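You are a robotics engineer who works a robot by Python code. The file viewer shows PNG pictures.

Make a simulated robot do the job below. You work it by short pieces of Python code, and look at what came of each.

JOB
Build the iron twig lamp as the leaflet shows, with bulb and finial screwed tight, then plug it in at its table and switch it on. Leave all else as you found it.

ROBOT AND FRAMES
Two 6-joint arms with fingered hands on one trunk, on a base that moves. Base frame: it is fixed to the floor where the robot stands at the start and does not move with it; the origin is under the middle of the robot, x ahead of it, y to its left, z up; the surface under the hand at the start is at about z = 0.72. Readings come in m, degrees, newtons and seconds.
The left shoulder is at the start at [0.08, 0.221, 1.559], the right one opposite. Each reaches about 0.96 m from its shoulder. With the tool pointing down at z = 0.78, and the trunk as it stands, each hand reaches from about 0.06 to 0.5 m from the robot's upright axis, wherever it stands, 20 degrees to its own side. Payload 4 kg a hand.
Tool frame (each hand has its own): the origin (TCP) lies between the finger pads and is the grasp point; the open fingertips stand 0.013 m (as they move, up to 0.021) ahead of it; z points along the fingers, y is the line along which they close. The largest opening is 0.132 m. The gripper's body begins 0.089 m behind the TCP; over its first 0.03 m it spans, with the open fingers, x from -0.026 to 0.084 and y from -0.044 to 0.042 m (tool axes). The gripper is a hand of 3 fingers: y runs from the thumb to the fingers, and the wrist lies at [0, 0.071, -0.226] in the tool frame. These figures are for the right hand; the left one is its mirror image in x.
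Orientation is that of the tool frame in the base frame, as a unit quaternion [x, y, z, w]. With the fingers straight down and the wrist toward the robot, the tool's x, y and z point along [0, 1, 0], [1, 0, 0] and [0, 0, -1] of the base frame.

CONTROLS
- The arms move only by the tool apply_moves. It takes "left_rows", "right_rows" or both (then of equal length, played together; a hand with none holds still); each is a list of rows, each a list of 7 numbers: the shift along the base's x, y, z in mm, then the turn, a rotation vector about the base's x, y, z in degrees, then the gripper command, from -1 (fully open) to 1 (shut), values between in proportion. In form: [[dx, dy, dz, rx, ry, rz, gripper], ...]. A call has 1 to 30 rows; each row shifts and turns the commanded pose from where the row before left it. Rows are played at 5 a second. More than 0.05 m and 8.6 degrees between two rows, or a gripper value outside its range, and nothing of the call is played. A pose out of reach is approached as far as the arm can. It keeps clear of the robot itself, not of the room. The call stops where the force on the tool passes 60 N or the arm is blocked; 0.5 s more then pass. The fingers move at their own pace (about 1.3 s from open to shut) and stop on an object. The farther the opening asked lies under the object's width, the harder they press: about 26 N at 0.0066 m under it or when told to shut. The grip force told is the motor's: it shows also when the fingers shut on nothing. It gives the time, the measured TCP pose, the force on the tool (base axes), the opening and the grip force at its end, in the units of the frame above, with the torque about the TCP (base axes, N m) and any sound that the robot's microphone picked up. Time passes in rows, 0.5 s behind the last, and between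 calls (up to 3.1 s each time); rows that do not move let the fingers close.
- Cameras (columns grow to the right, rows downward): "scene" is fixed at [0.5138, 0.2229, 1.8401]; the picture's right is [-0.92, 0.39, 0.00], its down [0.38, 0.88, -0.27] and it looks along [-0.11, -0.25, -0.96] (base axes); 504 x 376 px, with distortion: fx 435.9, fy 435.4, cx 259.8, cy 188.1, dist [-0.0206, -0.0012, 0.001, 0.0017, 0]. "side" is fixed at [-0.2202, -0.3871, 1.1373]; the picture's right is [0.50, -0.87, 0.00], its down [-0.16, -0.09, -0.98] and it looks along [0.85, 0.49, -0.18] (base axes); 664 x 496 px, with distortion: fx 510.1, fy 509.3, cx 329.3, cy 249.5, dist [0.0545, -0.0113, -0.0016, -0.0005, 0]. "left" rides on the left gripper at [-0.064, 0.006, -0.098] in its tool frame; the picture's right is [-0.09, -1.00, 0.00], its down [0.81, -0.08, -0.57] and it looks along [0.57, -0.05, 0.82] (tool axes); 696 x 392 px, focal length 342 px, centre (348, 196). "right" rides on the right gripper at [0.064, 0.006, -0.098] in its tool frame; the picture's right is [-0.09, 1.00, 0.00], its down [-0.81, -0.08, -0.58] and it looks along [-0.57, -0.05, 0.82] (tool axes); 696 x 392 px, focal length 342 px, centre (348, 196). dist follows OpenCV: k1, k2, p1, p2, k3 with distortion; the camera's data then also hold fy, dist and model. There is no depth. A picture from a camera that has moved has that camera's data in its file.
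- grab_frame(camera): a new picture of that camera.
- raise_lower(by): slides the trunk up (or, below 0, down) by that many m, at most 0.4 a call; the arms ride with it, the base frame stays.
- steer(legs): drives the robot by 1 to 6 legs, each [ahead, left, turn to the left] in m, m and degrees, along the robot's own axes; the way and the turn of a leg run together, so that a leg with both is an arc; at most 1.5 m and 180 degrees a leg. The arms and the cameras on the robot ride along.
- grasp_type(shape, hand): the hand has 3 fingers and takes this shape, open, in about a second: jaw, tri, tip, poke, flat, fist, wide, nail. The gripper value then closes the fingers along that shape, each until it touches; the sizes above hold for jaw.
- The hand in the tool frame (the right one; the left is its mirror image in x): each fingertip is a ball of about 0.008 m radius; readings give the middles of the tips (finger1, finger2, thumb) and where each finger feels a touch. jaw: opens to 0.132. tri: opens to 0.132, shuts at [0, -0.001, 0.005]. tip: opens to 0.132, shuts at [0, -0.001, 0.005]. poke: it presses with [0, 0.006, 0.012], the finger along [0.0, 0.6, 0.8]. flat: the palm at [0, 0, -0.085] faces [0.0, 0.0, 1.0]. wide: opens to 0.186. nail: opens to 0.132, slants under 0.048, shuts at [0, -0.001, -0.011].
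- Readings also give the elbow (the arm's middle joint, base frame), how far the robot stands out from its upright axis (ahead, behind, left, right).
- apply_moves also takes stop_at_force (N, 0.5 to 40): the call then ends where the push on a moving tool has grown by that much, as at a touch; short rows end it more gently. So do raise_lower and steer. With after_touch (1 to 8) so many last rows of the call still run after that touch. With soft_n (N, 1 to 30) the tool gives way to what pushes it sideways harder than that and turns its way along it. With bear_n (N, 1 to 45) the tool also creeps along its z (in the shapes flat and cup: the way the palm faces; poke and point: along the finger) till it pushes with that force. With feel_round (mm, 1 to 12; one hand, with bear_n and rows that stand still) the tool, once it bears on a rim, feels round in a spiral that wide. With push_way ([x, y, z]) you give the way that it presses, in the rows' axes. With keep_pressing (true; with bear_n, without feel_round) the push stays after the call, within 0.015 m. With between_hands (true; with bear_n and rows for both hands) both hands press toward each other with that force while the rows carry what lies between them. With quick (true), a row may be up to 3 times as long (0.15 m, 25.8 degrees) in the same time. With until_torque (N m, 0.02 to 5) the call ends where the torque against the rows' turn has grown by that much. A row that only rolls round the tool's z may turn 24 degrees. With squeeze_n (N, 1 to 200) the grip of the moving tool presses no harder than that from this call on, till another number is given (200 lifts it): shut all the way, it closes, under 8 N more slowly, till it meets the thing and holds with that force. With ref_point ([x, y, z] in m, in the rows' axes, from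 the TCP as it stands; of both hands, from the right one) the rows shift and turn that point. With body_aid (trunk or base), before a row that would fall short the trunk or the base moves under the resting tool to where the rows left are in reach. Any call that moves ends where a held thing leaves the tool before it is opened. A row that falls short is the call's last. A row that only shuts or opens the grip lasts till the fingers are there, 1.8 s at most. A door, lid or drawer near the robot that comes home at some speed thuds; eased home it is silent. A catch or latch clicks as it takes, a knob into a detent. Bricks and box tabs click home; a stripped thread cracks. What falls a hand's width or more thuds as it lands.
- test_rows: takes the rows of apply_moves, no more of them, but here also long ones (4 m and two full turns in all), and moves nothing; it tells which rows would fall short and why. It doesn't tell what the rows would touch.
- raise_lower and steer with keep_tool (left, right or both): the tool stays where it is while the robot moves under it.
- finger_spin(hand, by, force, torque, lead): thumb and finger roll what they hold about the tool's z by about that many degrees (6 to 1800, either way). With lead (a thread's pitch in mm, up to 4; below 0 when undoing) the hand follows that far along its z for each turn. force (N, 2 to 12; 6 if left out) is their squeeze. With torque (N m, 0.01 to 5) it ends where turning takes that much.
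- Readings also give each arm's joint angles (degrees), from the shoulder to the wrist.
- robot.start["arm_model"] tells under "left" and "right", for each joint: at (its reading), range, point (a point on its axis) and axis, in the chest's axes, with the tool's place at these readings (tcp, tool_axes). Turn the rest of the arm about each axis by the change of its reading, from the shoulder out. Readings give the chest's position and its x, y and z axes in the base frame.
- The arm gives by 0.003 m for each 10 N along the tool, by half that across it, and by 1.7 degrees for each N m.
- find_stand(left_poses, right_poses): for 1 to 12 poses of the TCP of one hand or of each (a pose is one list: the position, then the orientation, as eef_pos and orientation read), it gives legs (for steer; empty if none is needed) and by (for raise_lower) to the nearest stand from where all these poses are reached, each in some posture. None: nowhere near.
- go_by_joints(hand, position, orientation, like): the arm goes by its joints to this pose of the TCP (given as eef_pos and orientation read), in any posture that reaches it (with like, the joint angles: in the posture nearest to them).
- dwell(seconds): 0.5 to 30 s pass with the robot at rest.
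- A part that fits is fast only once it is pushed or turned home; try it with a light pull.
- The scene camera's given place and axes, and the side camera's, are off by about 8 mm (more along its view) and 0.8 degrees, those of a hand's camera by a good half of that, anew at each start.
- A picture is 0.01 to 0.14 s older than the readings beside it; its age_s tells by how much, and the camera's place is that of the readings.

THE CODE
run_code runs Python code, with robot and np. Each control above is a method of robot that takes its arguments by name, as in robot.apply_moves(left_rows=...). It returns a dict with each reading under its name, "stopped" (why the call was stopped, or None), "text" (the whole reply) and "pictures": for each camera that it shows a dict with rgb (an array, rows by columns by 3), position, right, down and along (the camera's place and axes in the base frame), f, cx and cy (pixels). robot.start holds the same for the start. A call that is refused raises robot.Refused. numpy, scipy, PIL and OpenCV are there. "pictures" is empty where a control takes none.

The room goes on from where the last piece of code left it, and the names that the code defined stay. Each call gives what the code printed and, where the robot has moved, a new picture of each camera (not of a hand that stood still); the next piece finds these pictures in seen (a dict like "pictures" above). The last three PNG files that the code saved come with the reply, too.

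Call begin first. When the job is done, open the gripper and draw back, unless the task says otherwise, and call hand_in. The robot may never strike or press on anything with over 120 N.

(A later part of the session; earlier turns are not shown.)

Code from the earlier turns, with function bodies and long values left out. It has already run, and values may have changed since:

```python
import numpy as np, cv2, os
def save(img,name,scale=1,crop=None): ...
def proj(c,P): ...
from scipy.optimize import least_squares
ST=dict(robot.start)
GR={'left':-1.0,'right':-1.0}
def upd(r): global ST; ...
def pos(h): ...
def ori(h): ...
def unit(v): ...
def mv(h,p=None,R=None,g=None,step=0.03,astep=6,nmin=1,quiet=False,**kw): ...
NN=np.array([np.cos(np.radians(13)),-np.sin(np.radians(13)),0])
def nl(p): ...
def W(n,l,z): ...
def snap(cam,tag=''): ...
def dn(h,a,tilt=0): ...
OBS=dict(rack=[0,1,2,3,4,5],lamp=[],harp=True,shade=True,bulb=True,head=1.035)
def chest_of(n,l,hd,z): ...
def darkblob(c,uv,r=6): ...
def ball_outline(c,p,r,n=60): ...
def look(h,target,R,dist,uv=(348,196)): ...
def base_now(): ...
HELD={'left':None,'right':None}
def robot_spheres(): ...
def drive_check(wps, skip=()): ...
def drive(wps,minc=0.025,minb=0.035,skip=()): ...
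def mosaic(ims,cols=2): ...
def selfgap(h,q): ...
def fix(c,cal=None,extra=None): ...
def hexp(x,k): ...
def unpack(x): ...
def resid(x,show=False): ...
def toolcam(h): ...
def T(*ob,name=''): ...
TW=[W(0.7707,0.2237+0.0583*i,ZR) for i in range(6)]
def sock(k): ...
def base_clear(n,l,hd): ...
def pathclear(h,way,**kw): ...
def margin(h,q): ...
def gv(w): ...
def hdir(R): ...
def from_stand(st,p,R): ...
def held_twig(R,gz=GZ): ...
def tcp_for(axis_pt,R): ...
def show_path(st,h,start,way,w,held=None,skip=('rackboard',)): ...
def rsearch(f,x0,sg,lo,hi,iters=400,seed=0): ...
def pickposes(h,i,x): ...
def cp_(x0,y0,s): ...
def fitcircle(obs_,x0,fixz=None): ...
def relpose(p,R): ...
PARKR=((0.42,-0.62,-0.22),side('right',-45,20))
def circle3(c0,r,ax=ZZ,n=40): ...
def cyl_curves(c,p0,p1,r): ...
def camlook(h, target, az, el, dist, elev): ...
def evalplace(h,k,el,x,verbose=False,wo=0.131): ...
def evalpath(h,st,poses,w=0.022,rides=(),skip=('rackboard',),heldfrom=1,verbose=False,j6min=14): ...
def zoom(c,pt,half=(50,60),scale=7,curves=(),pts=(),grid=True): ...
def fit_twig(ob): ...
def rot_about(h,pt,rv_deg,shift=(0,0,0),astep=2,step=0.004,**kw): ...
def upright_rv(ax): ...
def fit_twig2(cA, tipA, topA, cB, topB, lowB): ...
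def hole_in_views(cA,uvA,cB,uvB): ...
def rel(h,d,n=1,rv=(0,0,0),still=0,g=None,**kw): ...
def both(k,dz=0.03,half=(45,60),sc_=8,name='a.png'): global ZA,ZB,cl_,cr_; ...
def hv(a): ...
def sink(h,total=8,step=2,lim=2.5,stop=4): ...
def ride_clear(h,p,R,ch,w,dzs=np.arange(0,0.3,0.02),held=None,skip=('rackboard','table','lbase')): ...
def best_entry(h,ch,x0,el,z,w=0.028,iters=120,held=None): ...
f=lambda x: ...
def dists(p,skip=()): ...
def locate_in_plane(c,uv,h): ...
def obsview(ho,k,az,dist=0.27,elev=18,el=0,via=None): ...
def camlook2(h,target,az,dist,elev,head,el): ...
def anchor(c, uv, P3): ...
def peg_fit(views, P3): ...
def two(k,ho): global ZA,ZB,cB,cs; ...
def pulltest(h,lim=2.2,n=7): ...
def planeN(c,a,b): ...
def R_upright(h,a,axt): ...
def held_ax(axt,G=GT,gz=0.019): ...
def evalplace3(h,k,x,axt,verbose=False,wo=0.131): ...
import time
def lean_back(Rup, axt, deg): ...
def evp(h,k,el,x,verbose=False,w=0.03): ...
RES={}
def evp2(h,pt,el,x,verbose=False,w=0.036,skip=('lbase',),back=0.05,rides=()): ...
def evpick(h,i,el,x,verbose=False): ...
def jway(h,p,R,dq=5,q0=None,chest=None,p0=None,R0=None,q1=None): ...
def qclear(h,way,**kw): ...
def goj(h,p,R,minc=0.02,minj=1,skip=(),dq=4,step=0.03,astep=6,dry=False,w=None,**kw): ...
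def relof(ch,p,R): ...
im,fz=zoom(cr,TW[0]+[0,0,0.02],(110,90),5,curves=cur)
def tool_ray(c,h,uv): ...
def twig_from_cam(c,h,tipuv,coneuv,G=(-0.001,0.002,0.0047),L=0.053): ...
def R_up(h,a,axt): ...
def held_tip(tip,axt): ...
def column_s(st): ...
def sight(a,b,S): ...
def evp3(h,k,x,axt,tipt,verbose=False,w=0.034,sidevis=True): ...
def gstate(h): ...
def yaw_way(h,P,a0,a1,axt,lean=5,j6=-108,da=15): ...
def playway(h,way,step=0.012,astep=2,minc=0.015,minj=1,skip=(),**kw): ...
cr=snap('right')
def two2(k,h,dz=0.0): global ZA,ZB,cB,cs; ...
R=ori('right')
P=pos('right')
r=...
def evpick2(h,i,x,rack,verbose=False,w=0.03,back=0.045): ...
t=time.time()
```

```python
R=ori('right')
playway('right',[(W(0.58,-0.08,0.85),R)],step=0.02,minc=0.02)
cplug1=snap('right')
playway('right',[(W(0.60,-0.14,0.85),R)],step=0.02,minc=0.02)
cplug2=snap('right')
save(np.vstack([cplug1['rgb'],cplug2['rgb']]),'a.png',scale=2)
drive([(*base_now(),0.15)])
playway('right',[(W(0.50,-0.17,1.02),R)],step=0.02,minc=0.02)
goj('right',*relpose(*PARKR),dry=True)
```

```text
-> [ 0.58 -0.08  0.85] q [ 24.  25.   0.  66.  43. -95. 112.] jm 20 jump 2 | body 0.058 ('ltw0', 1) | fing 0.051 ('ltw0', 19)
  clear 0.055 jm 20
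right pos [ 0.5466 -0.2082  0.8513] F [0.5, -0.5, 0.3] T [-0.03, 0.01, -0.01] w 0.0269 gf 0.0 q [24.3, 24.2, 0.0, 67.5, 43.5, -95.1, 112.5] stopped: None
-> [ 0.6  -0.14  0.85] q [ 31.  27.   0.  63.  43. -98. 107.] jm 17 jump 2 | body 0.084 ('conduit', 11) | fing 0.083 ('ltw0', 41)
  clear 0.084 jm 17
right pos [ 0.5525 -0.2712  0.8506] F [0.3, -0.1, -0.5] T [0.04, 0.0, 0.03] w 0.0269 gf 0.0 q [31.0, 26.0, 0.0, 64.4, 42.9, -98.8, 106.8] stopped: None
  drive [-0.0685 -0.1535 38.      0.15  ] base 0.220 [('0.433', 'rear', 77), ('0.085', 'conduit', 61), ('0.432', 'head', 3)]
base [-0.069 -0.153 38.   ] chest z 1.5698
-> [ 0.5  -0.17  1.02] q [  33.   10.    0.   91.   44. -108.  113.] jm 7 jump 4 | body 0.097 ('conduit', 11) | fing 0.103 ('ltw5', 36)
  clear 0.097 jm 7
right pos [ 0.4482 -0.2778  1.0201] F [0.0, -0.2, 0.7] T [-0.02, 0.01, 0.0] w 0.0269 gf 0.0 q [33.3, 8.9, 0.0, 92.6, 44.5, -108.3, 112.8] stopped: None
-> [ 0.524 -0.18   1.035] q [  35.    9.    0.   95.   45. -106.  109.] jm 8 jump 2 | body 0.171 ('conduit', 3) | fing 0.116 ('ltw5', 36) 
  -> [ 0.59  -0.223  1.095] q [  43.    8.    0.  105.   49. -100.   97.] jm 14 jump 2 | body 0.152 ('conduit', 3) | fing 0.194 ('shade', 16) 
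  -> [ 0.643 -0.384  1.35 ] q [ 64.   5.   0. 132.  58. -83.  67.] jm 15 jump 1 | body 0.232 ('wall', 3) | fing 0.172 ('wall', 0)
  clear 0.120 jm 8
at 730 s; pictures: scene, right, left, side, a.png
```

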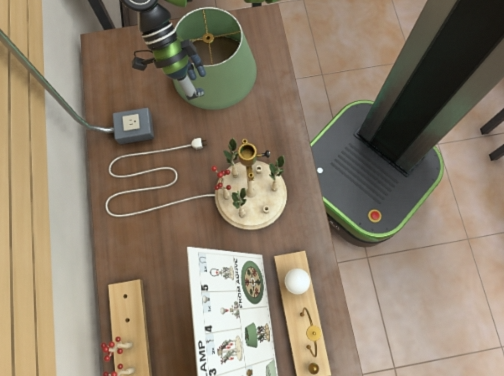

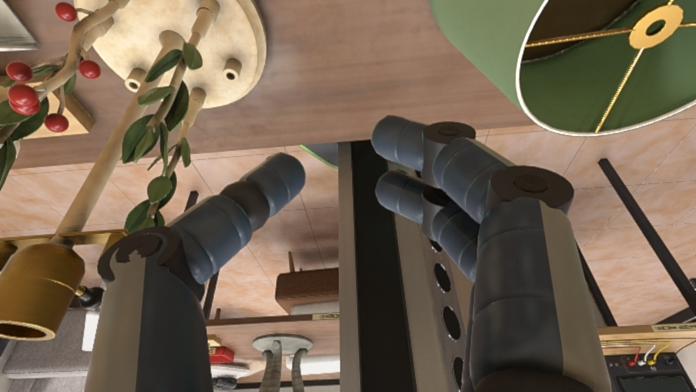

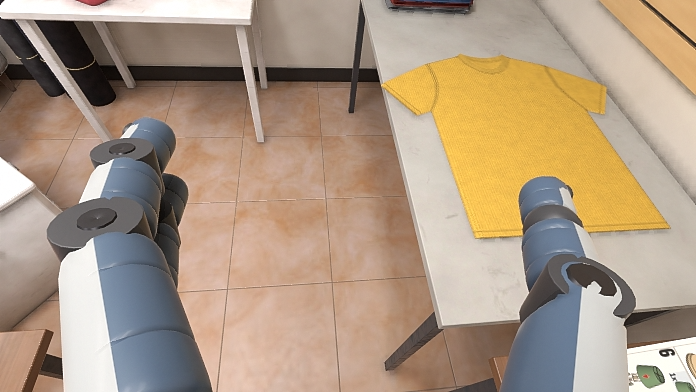

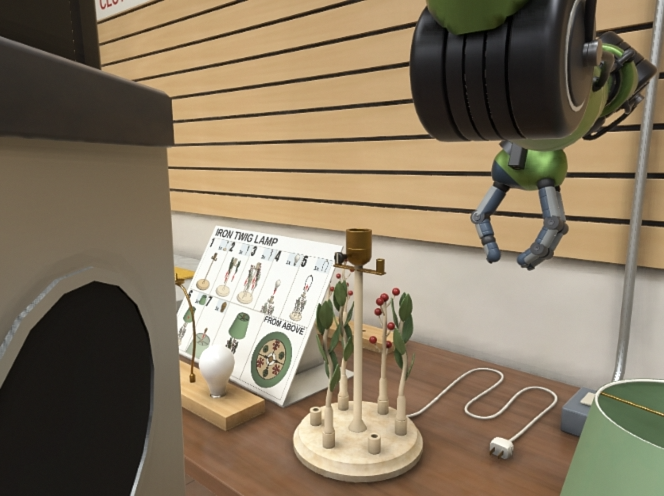

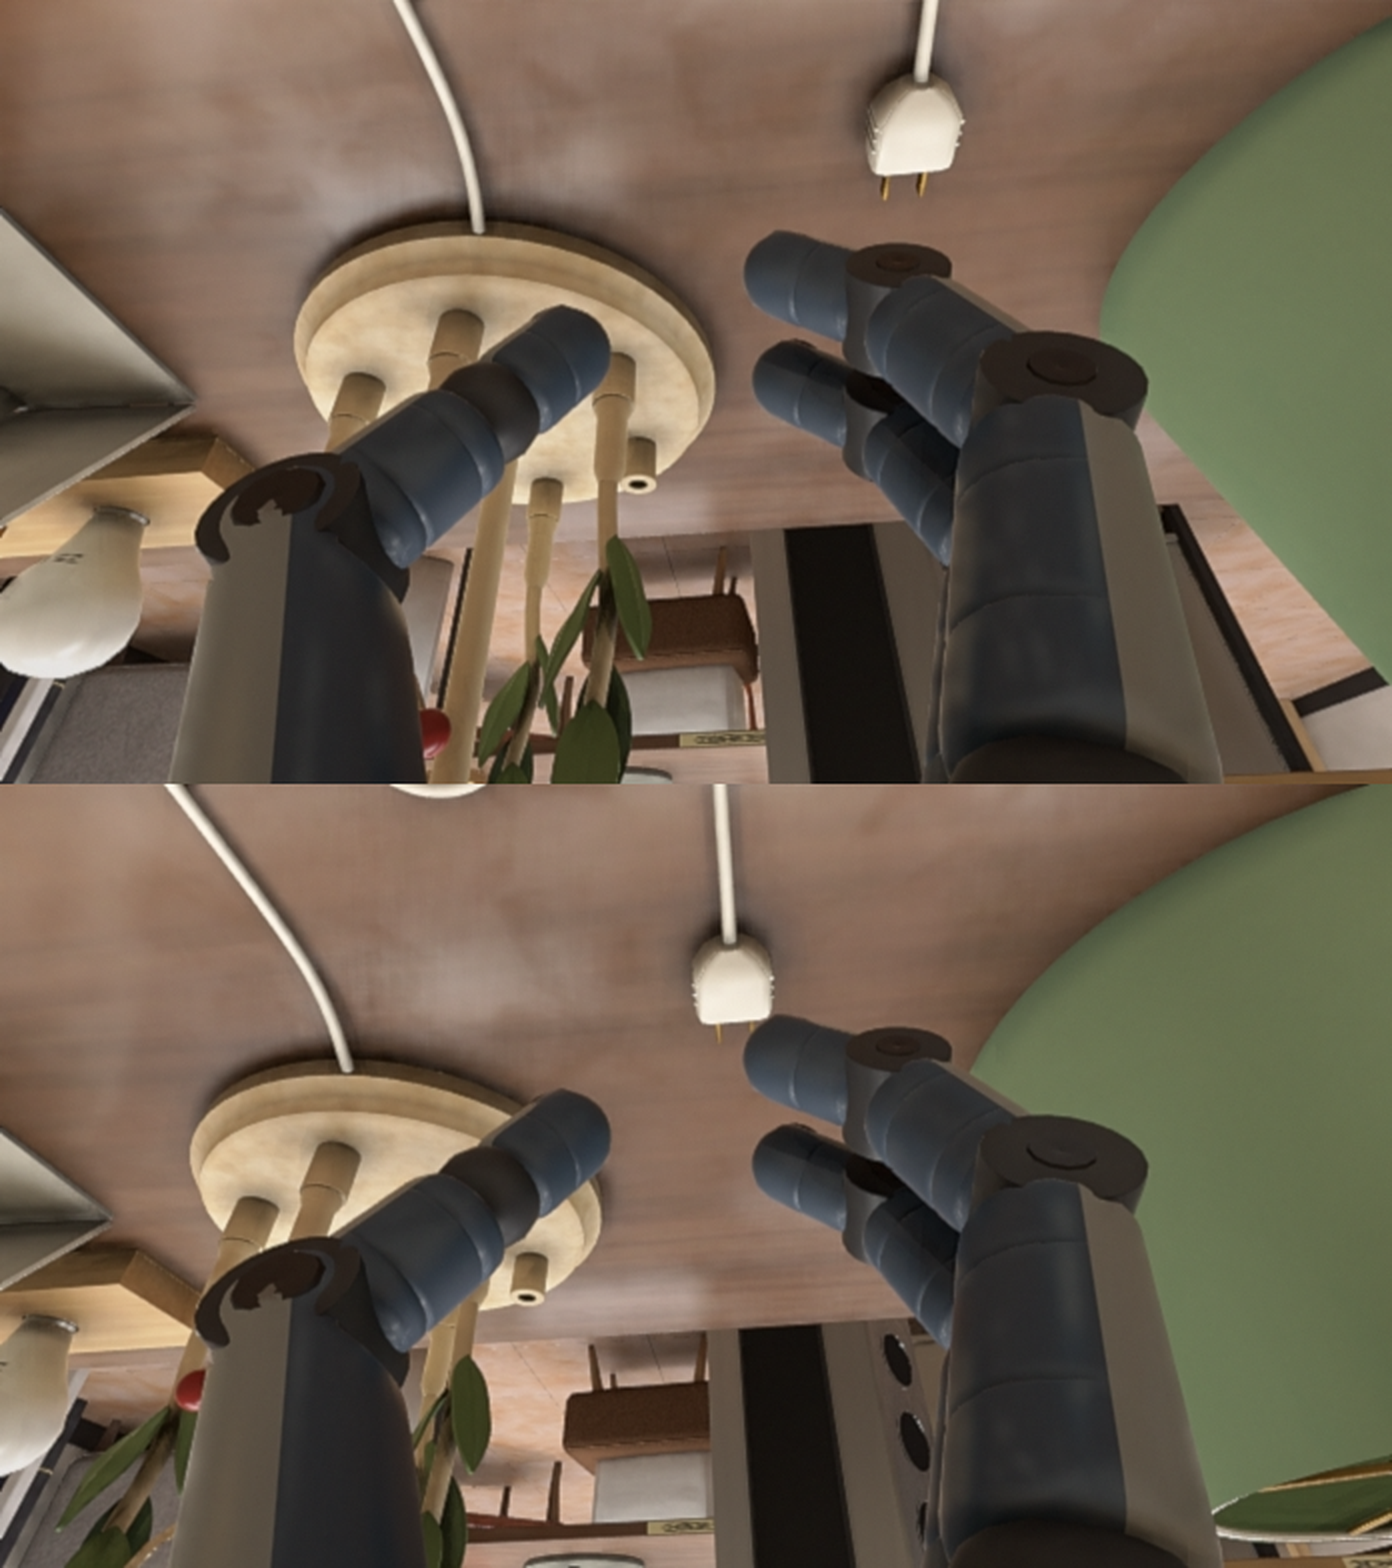

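```python
goj('right',*relpose(*PARKR))
fx,x=rsearch(lambda x:evpick2('left',2,x,[3]),[0.165,0.15,-19.6,1.52,47,60],[.03,.04,8,.03,8,3],[-0.4,-0.6,-100,1.15,-120,50],[0.2,0.8,130,1.56,120,62],iters=300,seed=0)
print(round(fx,4),np.round(x,3));evpick2('left',2,x,[3],True);XP2=x
AXL=unit([0.296,-0.005,-0.955]);TIPL=np.array([-0.010,0.004,0.0425])
for k,x0s in ((4,[[-0.05,-0.25,0,1.45,60],[0.0,-0.15,30,1.45,60]]),(2,[[-0.15,0.0,0,1.4,-60]])):
  for seed,x0 in enumerate(x0s):
    fx,x=rsearch(lambda x:evp3('left',k,x,AXL,TIPL,w=0.026,sidevis=False),x0,[.03,.04,8,.03,8],[-0.4,-0.6,-90,1.15,x0[4]-40],[0.2,0.6,130,1.55,x0[4]+40],iters=200,seed=seed)
    print(k,round(fx,4),np.round(x,3));evp3('left',k,x,AXL,TIPL,True,w=0.026)
```

```text
-> [ 0.524 -0.18   1.035] q [  35.    9.    0.   95.   45. -106.  109.] jm 8 jump 2 | body 0.171 ('conduit', 3) | fing 0.116 ('ltw5', 36) 
  -> [ 0.59  -0.223  1.095] q [  43.    8.    0.  105.   49. -100.   97.] jm 14 jump 2 | body 0.152 ('conduit', 3) | fing 0.194 ('shade', 16) 
  -> [ 0.643 -0.384  1.35 ] q [ 64.   5.   0. 132.  58. -83.  67.] jm 15 jump 1 | body 0.232 ('wall', 3) | fing 0.172 ('wall', 0)
  clear 0.120 jm 8
right pos [ 0.5407 -0.5187  1.3513] F [-0.3, 0.7, -0.8] T [-0.01, -0.01, -0.04] w 0.0269 gf 0.1 q [64.7, 5.5, 0.0, 132.5, 58.4, -83.3, 67.1] stopped: None
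0.046 [  0.171   0.155 -20.506   1.526  46.294  60.759]
    [0.769 0.339 0.768] 0 q [  4.  26.   0.  26. -39. -84.  -1.] fing 0.031 tw3 body 0.039 ('wall', 11) held 1.000 ()
    [0.769 0.339 0.798] 0 q [  4.  19.   0.  44. -39. -93.  -8.] fing 0.020 tw3 body 0.039 ('wall', 11) held 1.000 ()
    [0.738 0.306 0.768] 0 q [ -1.  19.   0.  37. -36. -91.   0.] fing 0.074 tw3 body 0.039 ('leaflet', 33) held 1.000 ()
    [0.728 0.306 0.808] 0 q [  -2.   11.    0.   57.  -36. -100.   -7.] fing 0.065 tw3 body 0.042 ('leaflet', 34) held 1.000 ()
    [0.728 0.306 0.808] 0.07 q [  -2.   11.    0.   57.  -36. -100.   -7.] fing 0.060 tw3 body 0.063 ('leaflet', 5) held 1.000 ()
    [0.728 0.306 0.808] 0.14 q [  -2.   11.    0.   57.  -36. -100.   -7.] fing 0.065 tw3 body 0.065 ('leaflet', 3) held 1.000 ()
    [0.728 0.306 0.808] 0.2 q [  -2.   11.    0.   57.  -36. -100.   -7.] fing 0.072 wall body 0.080 ('wall', 11) held 1.000 ()
4 0.02 [ -0.108  -0.425 -18.036   1.55   59.254]
    [ 0.384 -0.041  0.794] 0 q [ 33.   9.   0.  56. -39. -87. -31.] fing 0.011 ltw5 body 0.020 ('ltw3', 1) held 1.000 ()
    [ 0.384 -0.041  0.819] 0 q [ 33.   7.   0.  64. -39. -91. -34.] fing 0.005 ltw5 body 0.020 ('ltw3', 1) held 1.000 ()
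    [ 0.359 -0.084  0.794] 0 q [ 28.   3.   0.  64. -37. -91. -28.] fing 0.055 ltw5 body 0.066 ('ltw3', 1) held 1.000 ()
    [ 0.359 -0.084  0.844] 0 q [ 28.  -1.   0.  77. -37. -99. -34.] fing 0.048 ltw5 body 0.067 ('ltw3', 1) held 1.000 ()
   sight 0.021
4 -0.0013 [-0.028 -0.232 48.546  1.456 52.08 ]
    [ 0.384 -0.041  0.794] 0 q [-60.  36.   0.  31. -30. -99. -17.] fing 0.006 ltw3 body 0.015 ('ltw3', 1) held 1.000 ()
    [ 0.384 -0.041  0.819] 0 q [ -60.   32.    0.   43.  -31. -105.  -21.] fing -0.002 ltw3 body 0.015 ('ltw3', 1) held 1.000 ()
    [ 0.354 -0.08   0.794] 0 q [ -65.   29.    0.   43.  -28. -105.  -16.] fing 0.052 ltw3 body 0.060 ('ltw3', 1) held 1.000 ()
    [ 0.354 -0.08   0.844] 0 q [ -65.   25.    0.   58.  -30. -115.  -22.] fing 0.045 ltw3 body 0.061 ('ltw3', 1) held 1.000 ()
   sight -0.028
2 0.0199 [ -0.131  -0.02   -0.079   1.423 -60.686]
    [0.391 0.074 0.794] 0 q [ -16.   -2.    0.   92.  -22.  -52. -122.] fing 0.011 ltw3 body 0.020 ('ltw1', 1) held 1.000 ()
    [0.391 0.074 0.819] 0 q [ -16.   -3.    0.   97.  -21.  -56. -123.] fing 0.005 ltw3 body 0.020 ('ltw1', 1) held 1.000 ()
    [0.366 0.118 0.794] 0 q [ -10.   -7.    0.   97.  -17.  -50. -129.] fing 0.054 ltw3 body 0.054 ('bulb', 3) held 1.000 ()
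    [0.366 0.118 0.844] 0 q [ -10.   -8.    0.  106.  -15.  -58. -132.] fing 0.048 ltw3 body 0.067 ('ltw1', 1) held 1.000 ()
   sight 0.180
at 735 s; pictures: scene, right, side
```

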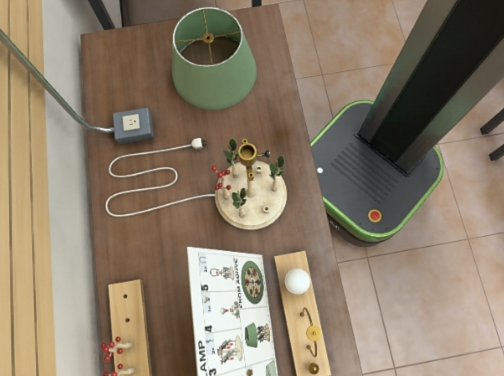

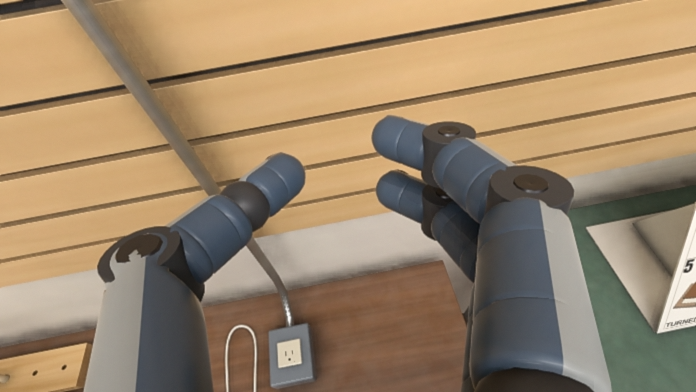

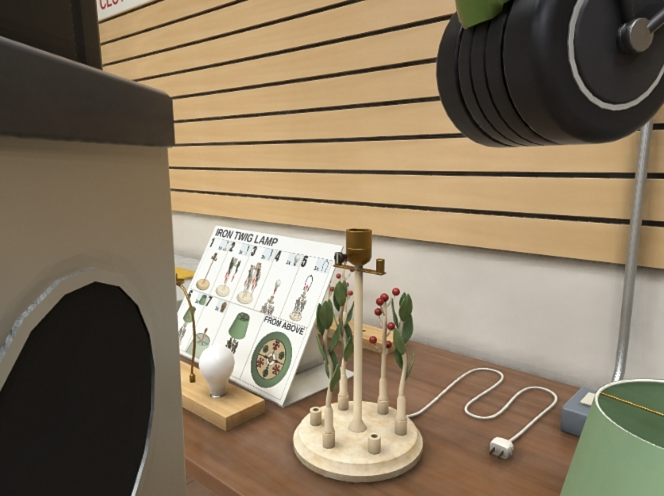

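```python
ST2=(0.168,0.155,-20.5,1.585);ch2=chest_of(*ST2)
Rk=dn('left',46,30);pgk=tcp_for(TW[2]+[0,0,0.0205],Rk)
OBS['rack']=[3]
HL=held_tip(TIPL,AXL)
st0=(pgk+[0,0,0.06],Rk)
way=[(W(0.745,0.315,0.85),Rk),(W(0.745,0.305,0.93),dn('left',25,30)),(W(0.745,0.30,1.0),dn('left',5,30)),(W(0.735,0.30,1.08),dn('left',-15,30)),(W(0.68,0.30,1.14),dn('left',-30,30))]
show_path(ST2,'left',st0,way,0.03,held=HL)
OBS['rack']=[2,3]
CARL=relof(ch2,*way[-1]);print(CARL)
goj('left',*relpose(*CARL),dry=True)
```

```text
(0.168, 0.155, -20.5, 1.585) start q [  4.  27.   0.  24. -40. -83.   0.] base 0.050 chest (0.361460161023582, 'head', 3)
  -> [0.745 0.315 0.85 ] q [ -0.  17.   0.  46. -38. -95.  -4.] jm 20 jump 10 | body 0.049 ('wall', 11) | fing 0.022 ('tw3', 32) | held 0.032 ('tw3', 9)
  -> [0.745 0.305 0.93 ] q [ -1.   2.   0.  80. -46. -96. -31.] jm 18 jump 7 | body 0.053 ('leaflet', 3) | fing 0.041 ('tw3', 36) | held 0.050 ('tw3', 0)
  -> [0.745 0.3   1.   ] q [  1.  -6.   0. 100. -48. -88. -55.] jm 20 jump 4 | body 0.051 ('leaflet', 3) | fing 0.046 ('tw3', 36) | held 0.063 ('tw3', 0)
  -> [0.735 0.3   1.08 ] q [  6. -11.   0. 118. -40. -80. -82.] jm 16 jump 5 | body 0.081 ('leaflet', 3) | fing 0.070 ('wall', 0) | held 0.074 ('wall', 0)
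  -> [0.68 0.3  1.14] q [  11.  -20.    0.  135.  -29.  -77. -103.] jm 7 jump 4 | body 0.128 ('wall', 1) | fing 0.091 ('wall', 36) | held 0.093 ('wall', 0)
(array([ 0.4288,  0.3151, -0.445 ]), array([[ 0.8541, -0.165 ,  0.4931],
       [-0.1429, -0.9863, -0.0825],
       [ 0.5   ,  0.    , -0.866 ]]))
  -> [0.082 0.364 1.13 ] q [ 12. -19.   0. 135. -27. -77. -99.] jm 8 jump 2 | body 0.317 ('other', 13) | fing 0.280 ('harp', 0) 
  -> [0.075 0.359 1.125] q [  11.  -20.    0.  135.  -29.  -77. -103.] jm 7 jump 2 | body 0.318 ('other', 13) | fing 0.281 ('harp', 0)
  clear 0.284 jm 7
at 735 s; pictures: none, as the robot has not moved
```

```python
GR['left']=gv(0.034)
goj('left',*relpose(*CARL))
drive([(*base_now(),1.583-ST['chest position'][2])])
drive([(-0.12,0.10,38,0),(-0.12,0.10,-20.5,0),(0.165,0.155,-20.5,0)])
print(nl(pos('left')))
```

```text
-> [0.082 0.364 1.13 ] q [ 12. -19.   0. 135. -27. -77. -99.] jm 8 jump 2 | body 0.317 ('other', 13) | fing 0.280 ('harp', 0) 
  -> [0.075 0.359 1.125] q [  11.  -20.    0.  135.  -29.  -77. -103.] jm 7 jump 2 | body 0.318 ('other', 13) | fing 0.281 ('harp', 0)
  clear 0.284 jm 7
left pos [0.1552 0.3329 1.124 ] F [-0.2, -0.5, -0.1] T [-0.02, 0.03, 0.03] w 0.0347 gf 0.0 q [10.9, -20.3, 0.0, 136.0, -28.8, -76.1, -102.4] stopped: None
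  drive [-0.0685 -0.1535 38.      0.0128] base 0.220 [('0.293', 'harp', 0), ('0.176', 'wall', 32), ('0.511', 'head', 3)]
base [-0.069 -0.153 38.   ] chest z 1.5814
  drive [-0.12  0.1  38.    0.  ] base 0.239 [('0.298', 'harp', 0), ('0.174', 'conduit', 32), ('0.511', 'head', 3)]
  drive [ -0.12   0.1  -20.5    0.  ] base 0.231 [('0.180', 'harp', 16), ('0.204', 'conduit', 0), ('0.536', 'head', 3)]
  drive [  0.165   0.155 -20.5     0.   ] base 0.053 [('0.131', 'wall', 36), ('0.258', 'head', 73), ('0.360', 'head', 3)]
base [  0.168   0.152 -20.1  ] chest z 1.5816
[0.6793 0.3002 1.1357]
at 754 s; pictures: scene, right, left, side
```

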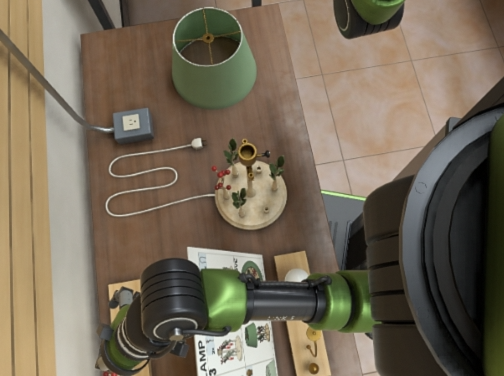

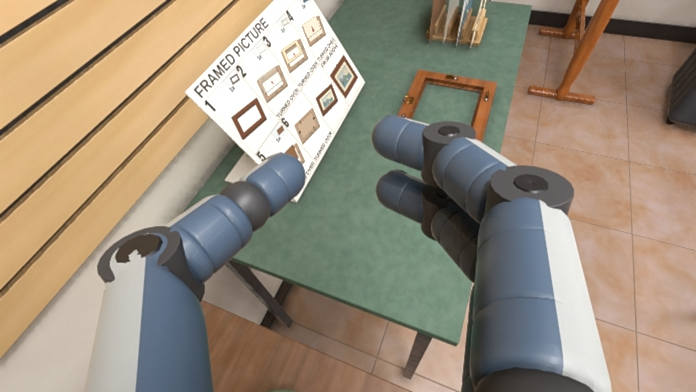

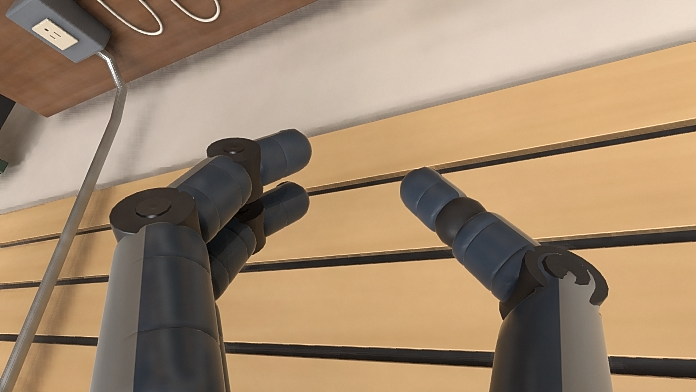

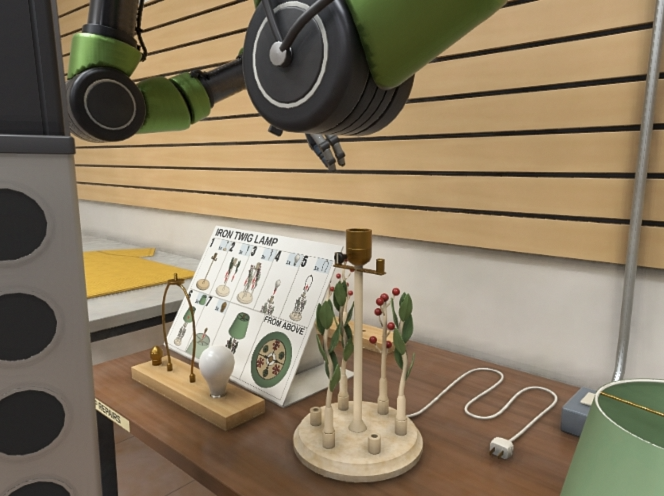

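```python
def enter(i,dl=0.0):
    Rk=dn('left',46,30);pgk=tcp_for(TW[i]+[0,0,0.0205],Rk);l0=nl(TW[i])[1]-0.3403
    dzp=ST['chest position'][2]-1.526
    way=[(W(0.73,0.29+l0,1.07),dn('left',-15,30)),(W(0.735,0.28+l0,0.99),dn('left',5,30)),(W(0.735,0.275+l0,0.93),dn('left',25,30)),(W(0.732,0.285+l0,0.86),Rk)]
    playway('left',way,step=0.02,astep=4,minc=0.012)
    drive([(*base_now(),-dzp)],minc=0.012)
    playway('left',[(pgk-0.04*hdir(Rk)+[0,0,0.003],Rk)],minc=0.005,skip=('rackboard',),step=0.008,stop_at_force=5)
    return Rk,pgk
Rk,pgk=enter(2)
def showrack(h,i):
    global cr,fz
    cr=snap(h);cur=cyl_curves(cr,TW[i],TW[i]+[0,0,0.031],0.006)
    im,fz=zoom(cr,TW[i]+[0,0,0.02],(110,90),5,curves=cur);save(im,'a.png')
showrack('left',2)
```

```text
-> [0.735 0.275 0.93 ] q [  -6.    2.    0.   80.  -45. -100.  -29.] jm 15 jump 4 | body 0.042 ('leaflet', 3) | fing 0.028 ('tw2', 32) 
  -> [0.732 0.285 0.86 ] q [  -4.   15.    0.   51.  -36. -100.   -3.] jm 14 jump 5 | body 0.047 ('leaflet', 3) | fing 0.027 ('tw2', 32)
  clear 0.031 jm 8
left pos [0.7748 0.1136 0.8609] F [0.2, -0.2, 0.0] T [0.01, 0.01, -0.04] w 0.0347 gf 0.1 q [-4.7, 13.4, 0.0, 53.5, -35.9, -100.6, -4.1] stopped: None
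  drive [  0.168    0.1523 -20.1     -0.0556] base 0.051 [('0.031', 'tw2', 0), ('0.228', 'head', 73), ('0.314', 'head', 3)]
base [  0.168   0.152 -20.1  ] chest z 1.5259
-> [0.741 0.31  0.771] q [ -1.  20.   0.  35. -37. -90.  -0.] jm 18 jump 7 | body 0.040 ('leaflet', 33) | fing 0.024 ('tw2', 0)
  clear 0.028 jm 18
left pos [0.7925 0.1345 0.7683] F [-0.1, 0.3, 0.5] T [0.02, 0.02, -0.03] w 0.0347 gf 0.0 q [-1.0, 19.6, 0.0, 36.7, -37.1, -90.1, 0.2] stopped: None
crop origin 238 126 scale 5
at 763 s; pictures: scene, right, left, side, a.png
```

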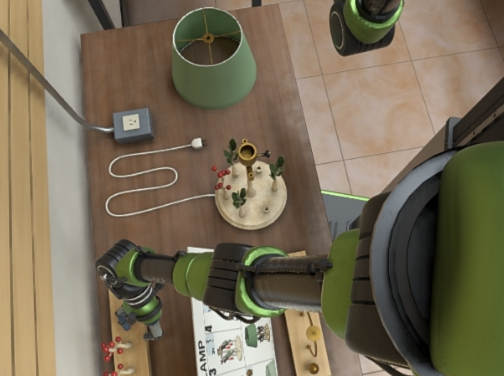

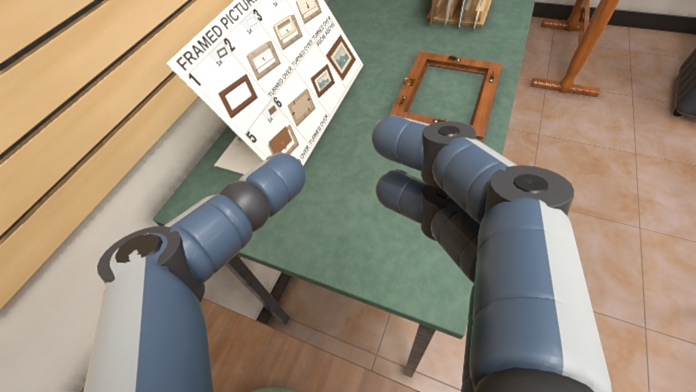

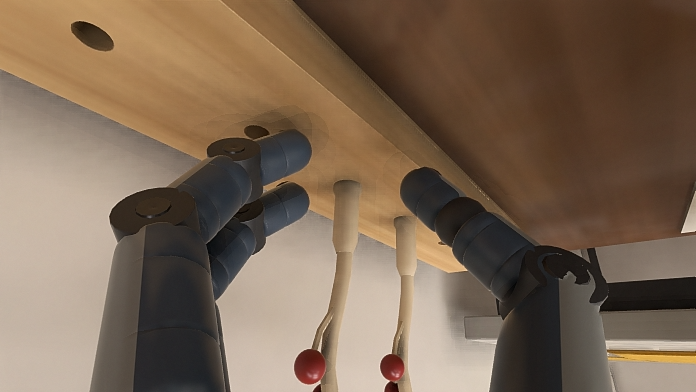

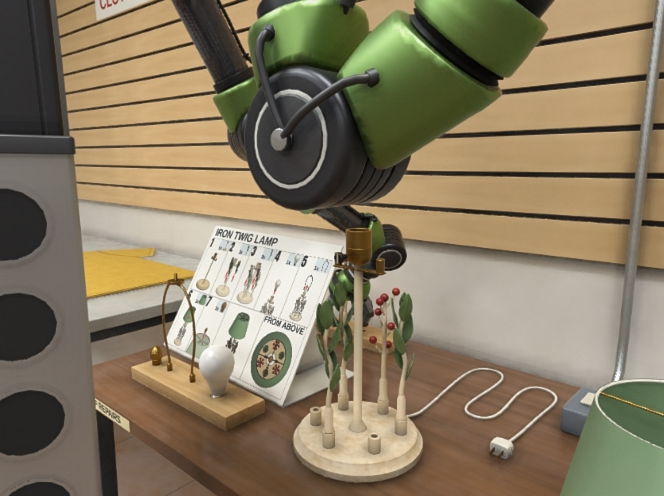

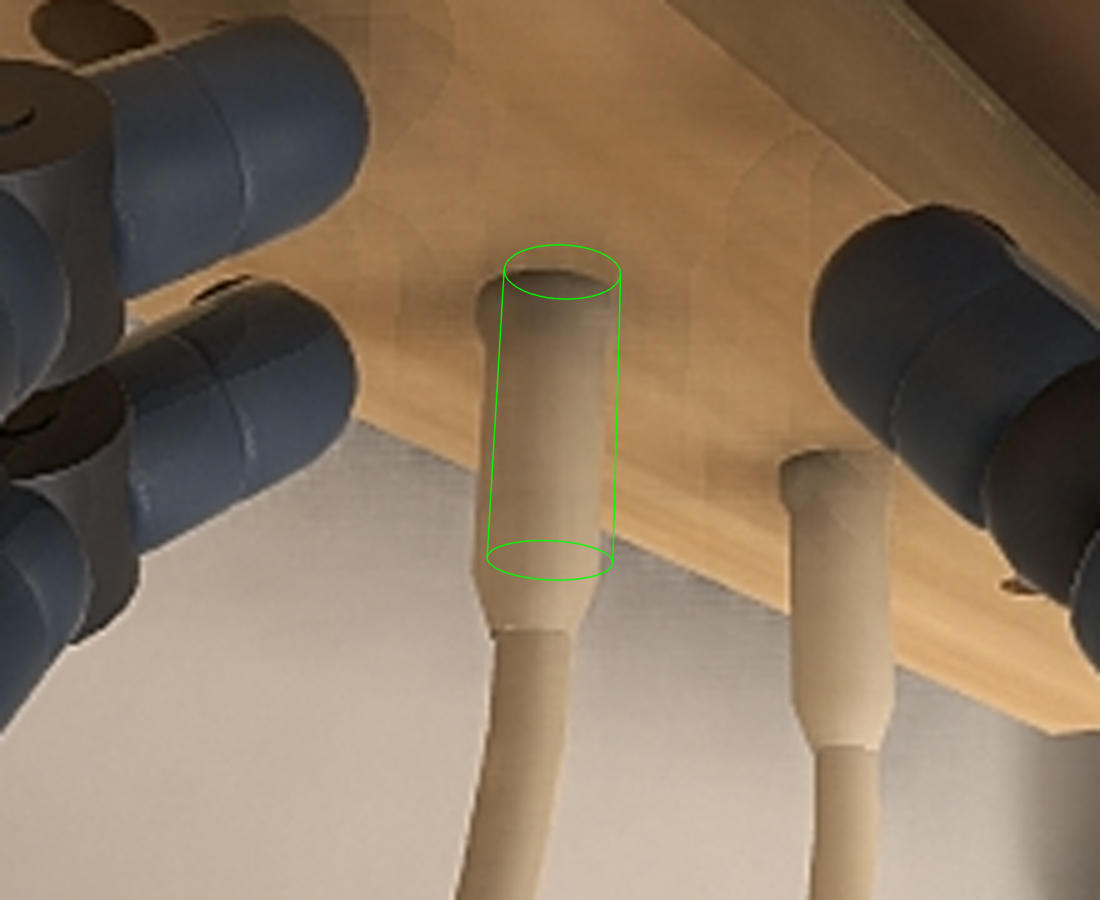

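```python
def fitshift(c,pairs):
    cf=fix(c)
    f=lambda d: np.concatenate([proj(cf,np.array(P_)+d)-np.array(uv) for P_,uv in pairs])
    s=least_squares(f,[0,0,0.]);print('shift nl mm',np.round(nl(s.x)*1000,1),'res',np.round(s.fun,1));return s.x
h0_=darkblob(cr,(92,36),26);print(h0_)
dsh=fitshift(cr,[(TW[0],(92.5,36)),(TW[1],fz(95,30)),(TW[2]+[0,0,0.036],fz(533,640)),(TW[3]+[0,0,0.036],fz(847,752)),(TW[2],fz(547,303)),(TW[3],fz(840,474))])
```

```text
[91.5983 35.2364]
shift nl mm [3.4 2.4 1.4] res [-0.6  0.2  0.2  1.1  0.4 -0.7 -0.  -0.1  0.7 -0.3 -0.4 -0.9]
at 763 s; pictures: none, as the robot has not moved
```

```python
pgk=tcp_for(TW[2]+dsh+[0,0,0.0205],Rk)
r=mv('left',pgk,Rk,step=0.004,stop_at_force=4)
r=rel('left',(0,0,0),1,still=3)
print(r['left_mean force'],r.get('left_touch'))
cr=snap('left');cur=cyl_curves(cr,TW[2]+dsh,TW[2]+dsh+[0,0,0.031],0.006)
g_=pos('left')+ori('left')@np.array([0,0.002,0.0047])
im,fz=zoom(cr,TW[2]+[0,0,0.02],(110,90),5,curves=cur,pts=[proj(fix(cr),g_)]);save(im,'a.png')
```

```text
left pos [0.8296 0.1574 0.7687] F [-0.4, -0.6, -0.5] T [0.03, 0.0, -0.01] w 0.0347 gf 0.1 q [4.5, 25.3, 0.0, 27.5, -39.8, -84.4, -1.4] stopped: None
left pos [0.8296 0.1575 0.7688] F [-0.1, -1.4, 0.5] T [-0.01, -0.01, -0.01] w 0.0347 gf 0.1 q [4.5, 25.3, 0.0, 27.5, -39.8, -84.4, -1.4] stopped: None
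[0.04, 0.01, -0.05] None
crop origin 249 81 scale 5
at 767 s; pictures: scene, left, side, a.png
```

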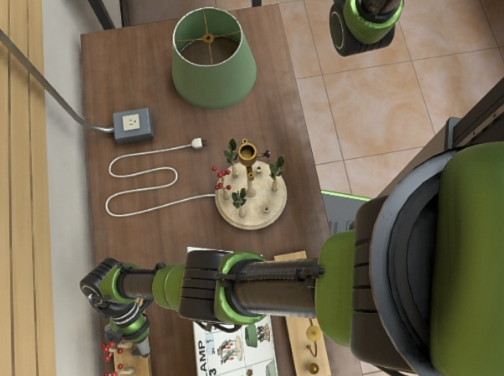

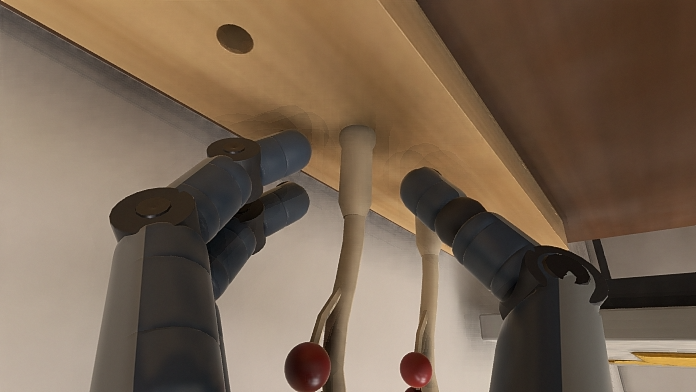

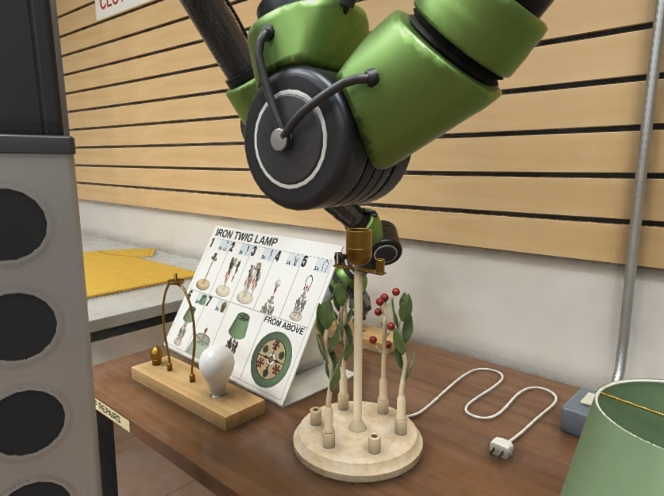

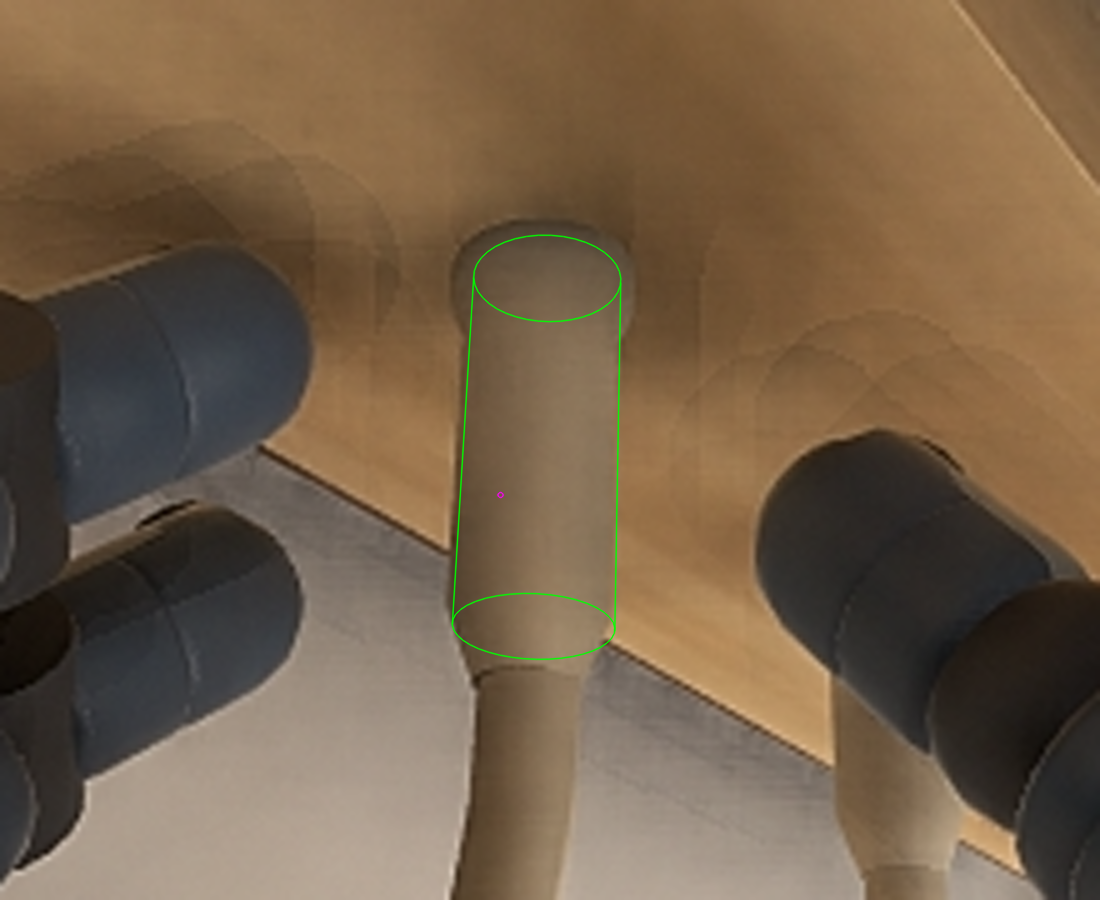

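```python
rel('left',-ori('left')[:,1]*2.0,1,g=gv(0.02),still=1,quiet=True)
r=rel('left',(0,0,0),1,g=1,still=4,squeeze_n=10)
print(r.get('left_touch'),r.get('left_mean force'))
r=upd(robot.raise_lower(by=0.03,stop_at_force=6))
print(r['stopped'],r['left_width'],r['left_grasp_force'],r.get('left_touch'),r['left_contact_force'])
OBS['rack']=[3];HELD['left']=HL
cr=snap('left');save(cr['rgb'],'a.png',scale=2)
```

```text
left pos [0.8291 0.1612 0.7698] F [-0.1, 0.1, -0.1] T [-0.02, 0.04, 0.02] w 0.0043 gf 10.1 q [4.6, 24.8, 0.0, 28.5, -39.9, -84.6, -1.8] stopped: None
[[-0.0087, 0.0084, 0.0063], [0.0055, 0.0061, -0.0029], [-0.0009, -0.0028, 0.0032]] [-0.42, -0.13, -0.05]
None 0.004 10.2 [[-0.0082, 0.0078, 0.0067], [0.0065, 0.0074, -0.0017], [-0.0007, -0.0027, 0.0036]] [-0.3, 0.3, -0.7]
at 772 s; pictures: scene, right, left, side, a.png
```

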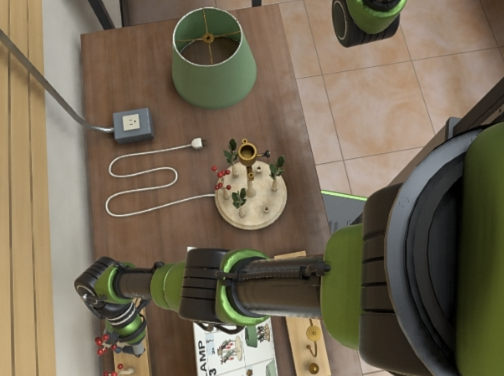

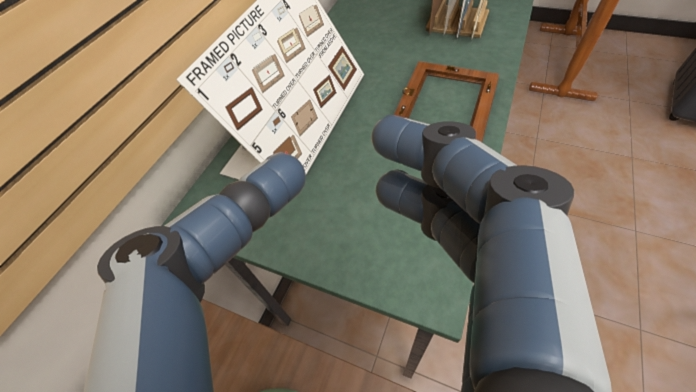

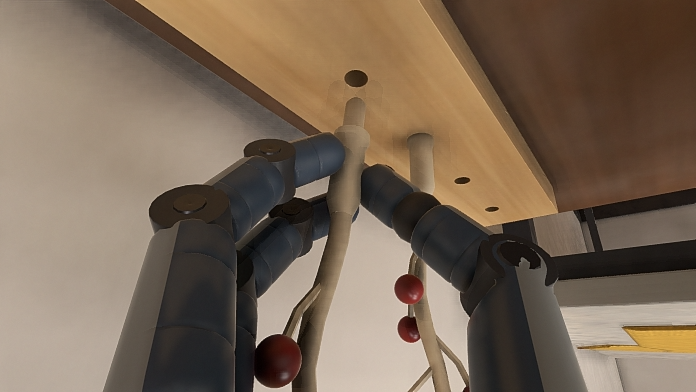

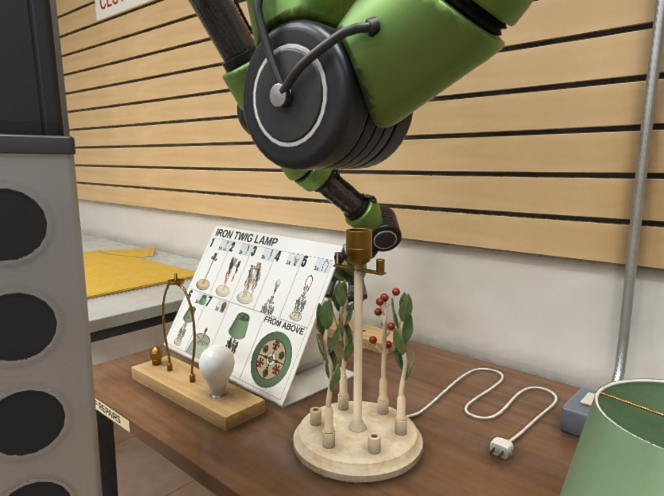

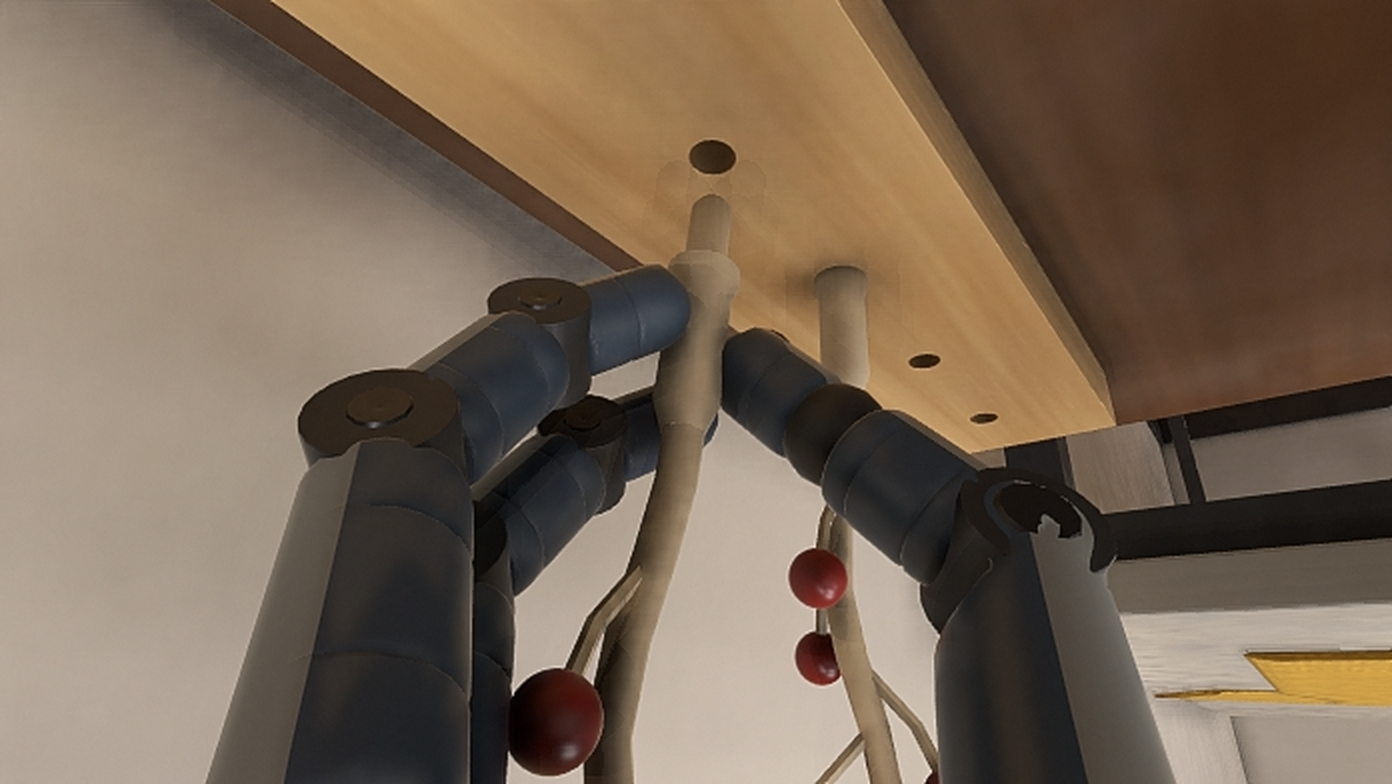

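```python
def leave(i):
    l0=nl(TW[i])[1]-0.3403
    playway('left',[(pos('left')+[0,0,0.005]-0.018*hdir(Rk),Rk)],step=0.006,minc=0.005,skip=('rackboard',))
    drive([(*base_now(),1.583-ST['chest position'][2])],minc=0.01)
    way=[(W(0.745,0.31+l0,0.86),Rk),(W(0.745,0.305+l0,0.93),dn('left',25,30)),(W(0.745,0.30+l0,1.0),dn('left',5,30)),(W(0.735,0.30+l0,1.08),dn('left',-15,30)),(W(0.68,0.30+l0,1.14),dn('left',-30,30))]
    playway('left',way,step=0.012,astep=2.5,minc=0.012)
    gstate('left')
leave(2)
```

```text
-> [0.758 0.331 0.803] q [  2.  22.   0.  33. -39. -88.  -2.] jm 27 jump 4 | body 0.046 ('wall', 11) | fing 0.023 ('tw3', 37) | held 0.025 ('tw3', 9)
  clear 0.025 jm 27
left pos [0.8128 0.1506 0.8059] F [-0.5, 0.4, -0.3] T [0.02, -0.02, 0.0] w 0.004 gf 10.2 q [2.5, 20.3, 0.0, 37.3, -38.6, -89.1, -3.1] stopped: None
  drive [  0.168    0.1523 -20.1      0.0278] base 0.051 [('0.027', 'tw3', 36), ('0.251', 'head', 73), ('0.348', 'head', 3)]
base [  0.168   0.152 -20.1  ] chest z 1.5827
-> [0.745 0.31  0.86 ] q [ -0.  15.   0.  50. -38. -97.  -6.] jm 18 jump 7 | body 0.059 ('wall', 11) | fing 0.039 ('tw3', 36) | held 0.045 ('tw3', 1)
  -> [0.745 0.3   1.   ] q [  1.  -6.   0. 100. -48. -88. -56.] jm 20 jump 4 | body 0.051 ('leaflet', 3) | fing 0.053 ('tw3', 36) | held 0.063 ('tw3', 0)
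  -> [0.68 0.3  1.14] q [  11.  -19.    0.  136.  -28.  -77. -104.] jm 8 jump 4 | body 0.128 ('wall', 1) | fing 0.091 ('wall', 0) | held 0.093 ('wall', 0)
  clear 0.043 jm 8
left pos [0.7291 0.1406 1.1416] F [-0.1, -0.2, -0.4] T [0.01, 0.03, 0.01] w 0.0042 gf 7.4 q [11.3, -19.4, 0.0, 136.3, -28.4, -77.3, -103.5] stopped: None
left 0.0042 7.4 [[-0.0078, 0.0085, 0.006], [0.005, 0.0065, -0.0002], [-0.0008, -0.0012, 0.0035]]
at 783 s; pictures: scene, right, left, side
```

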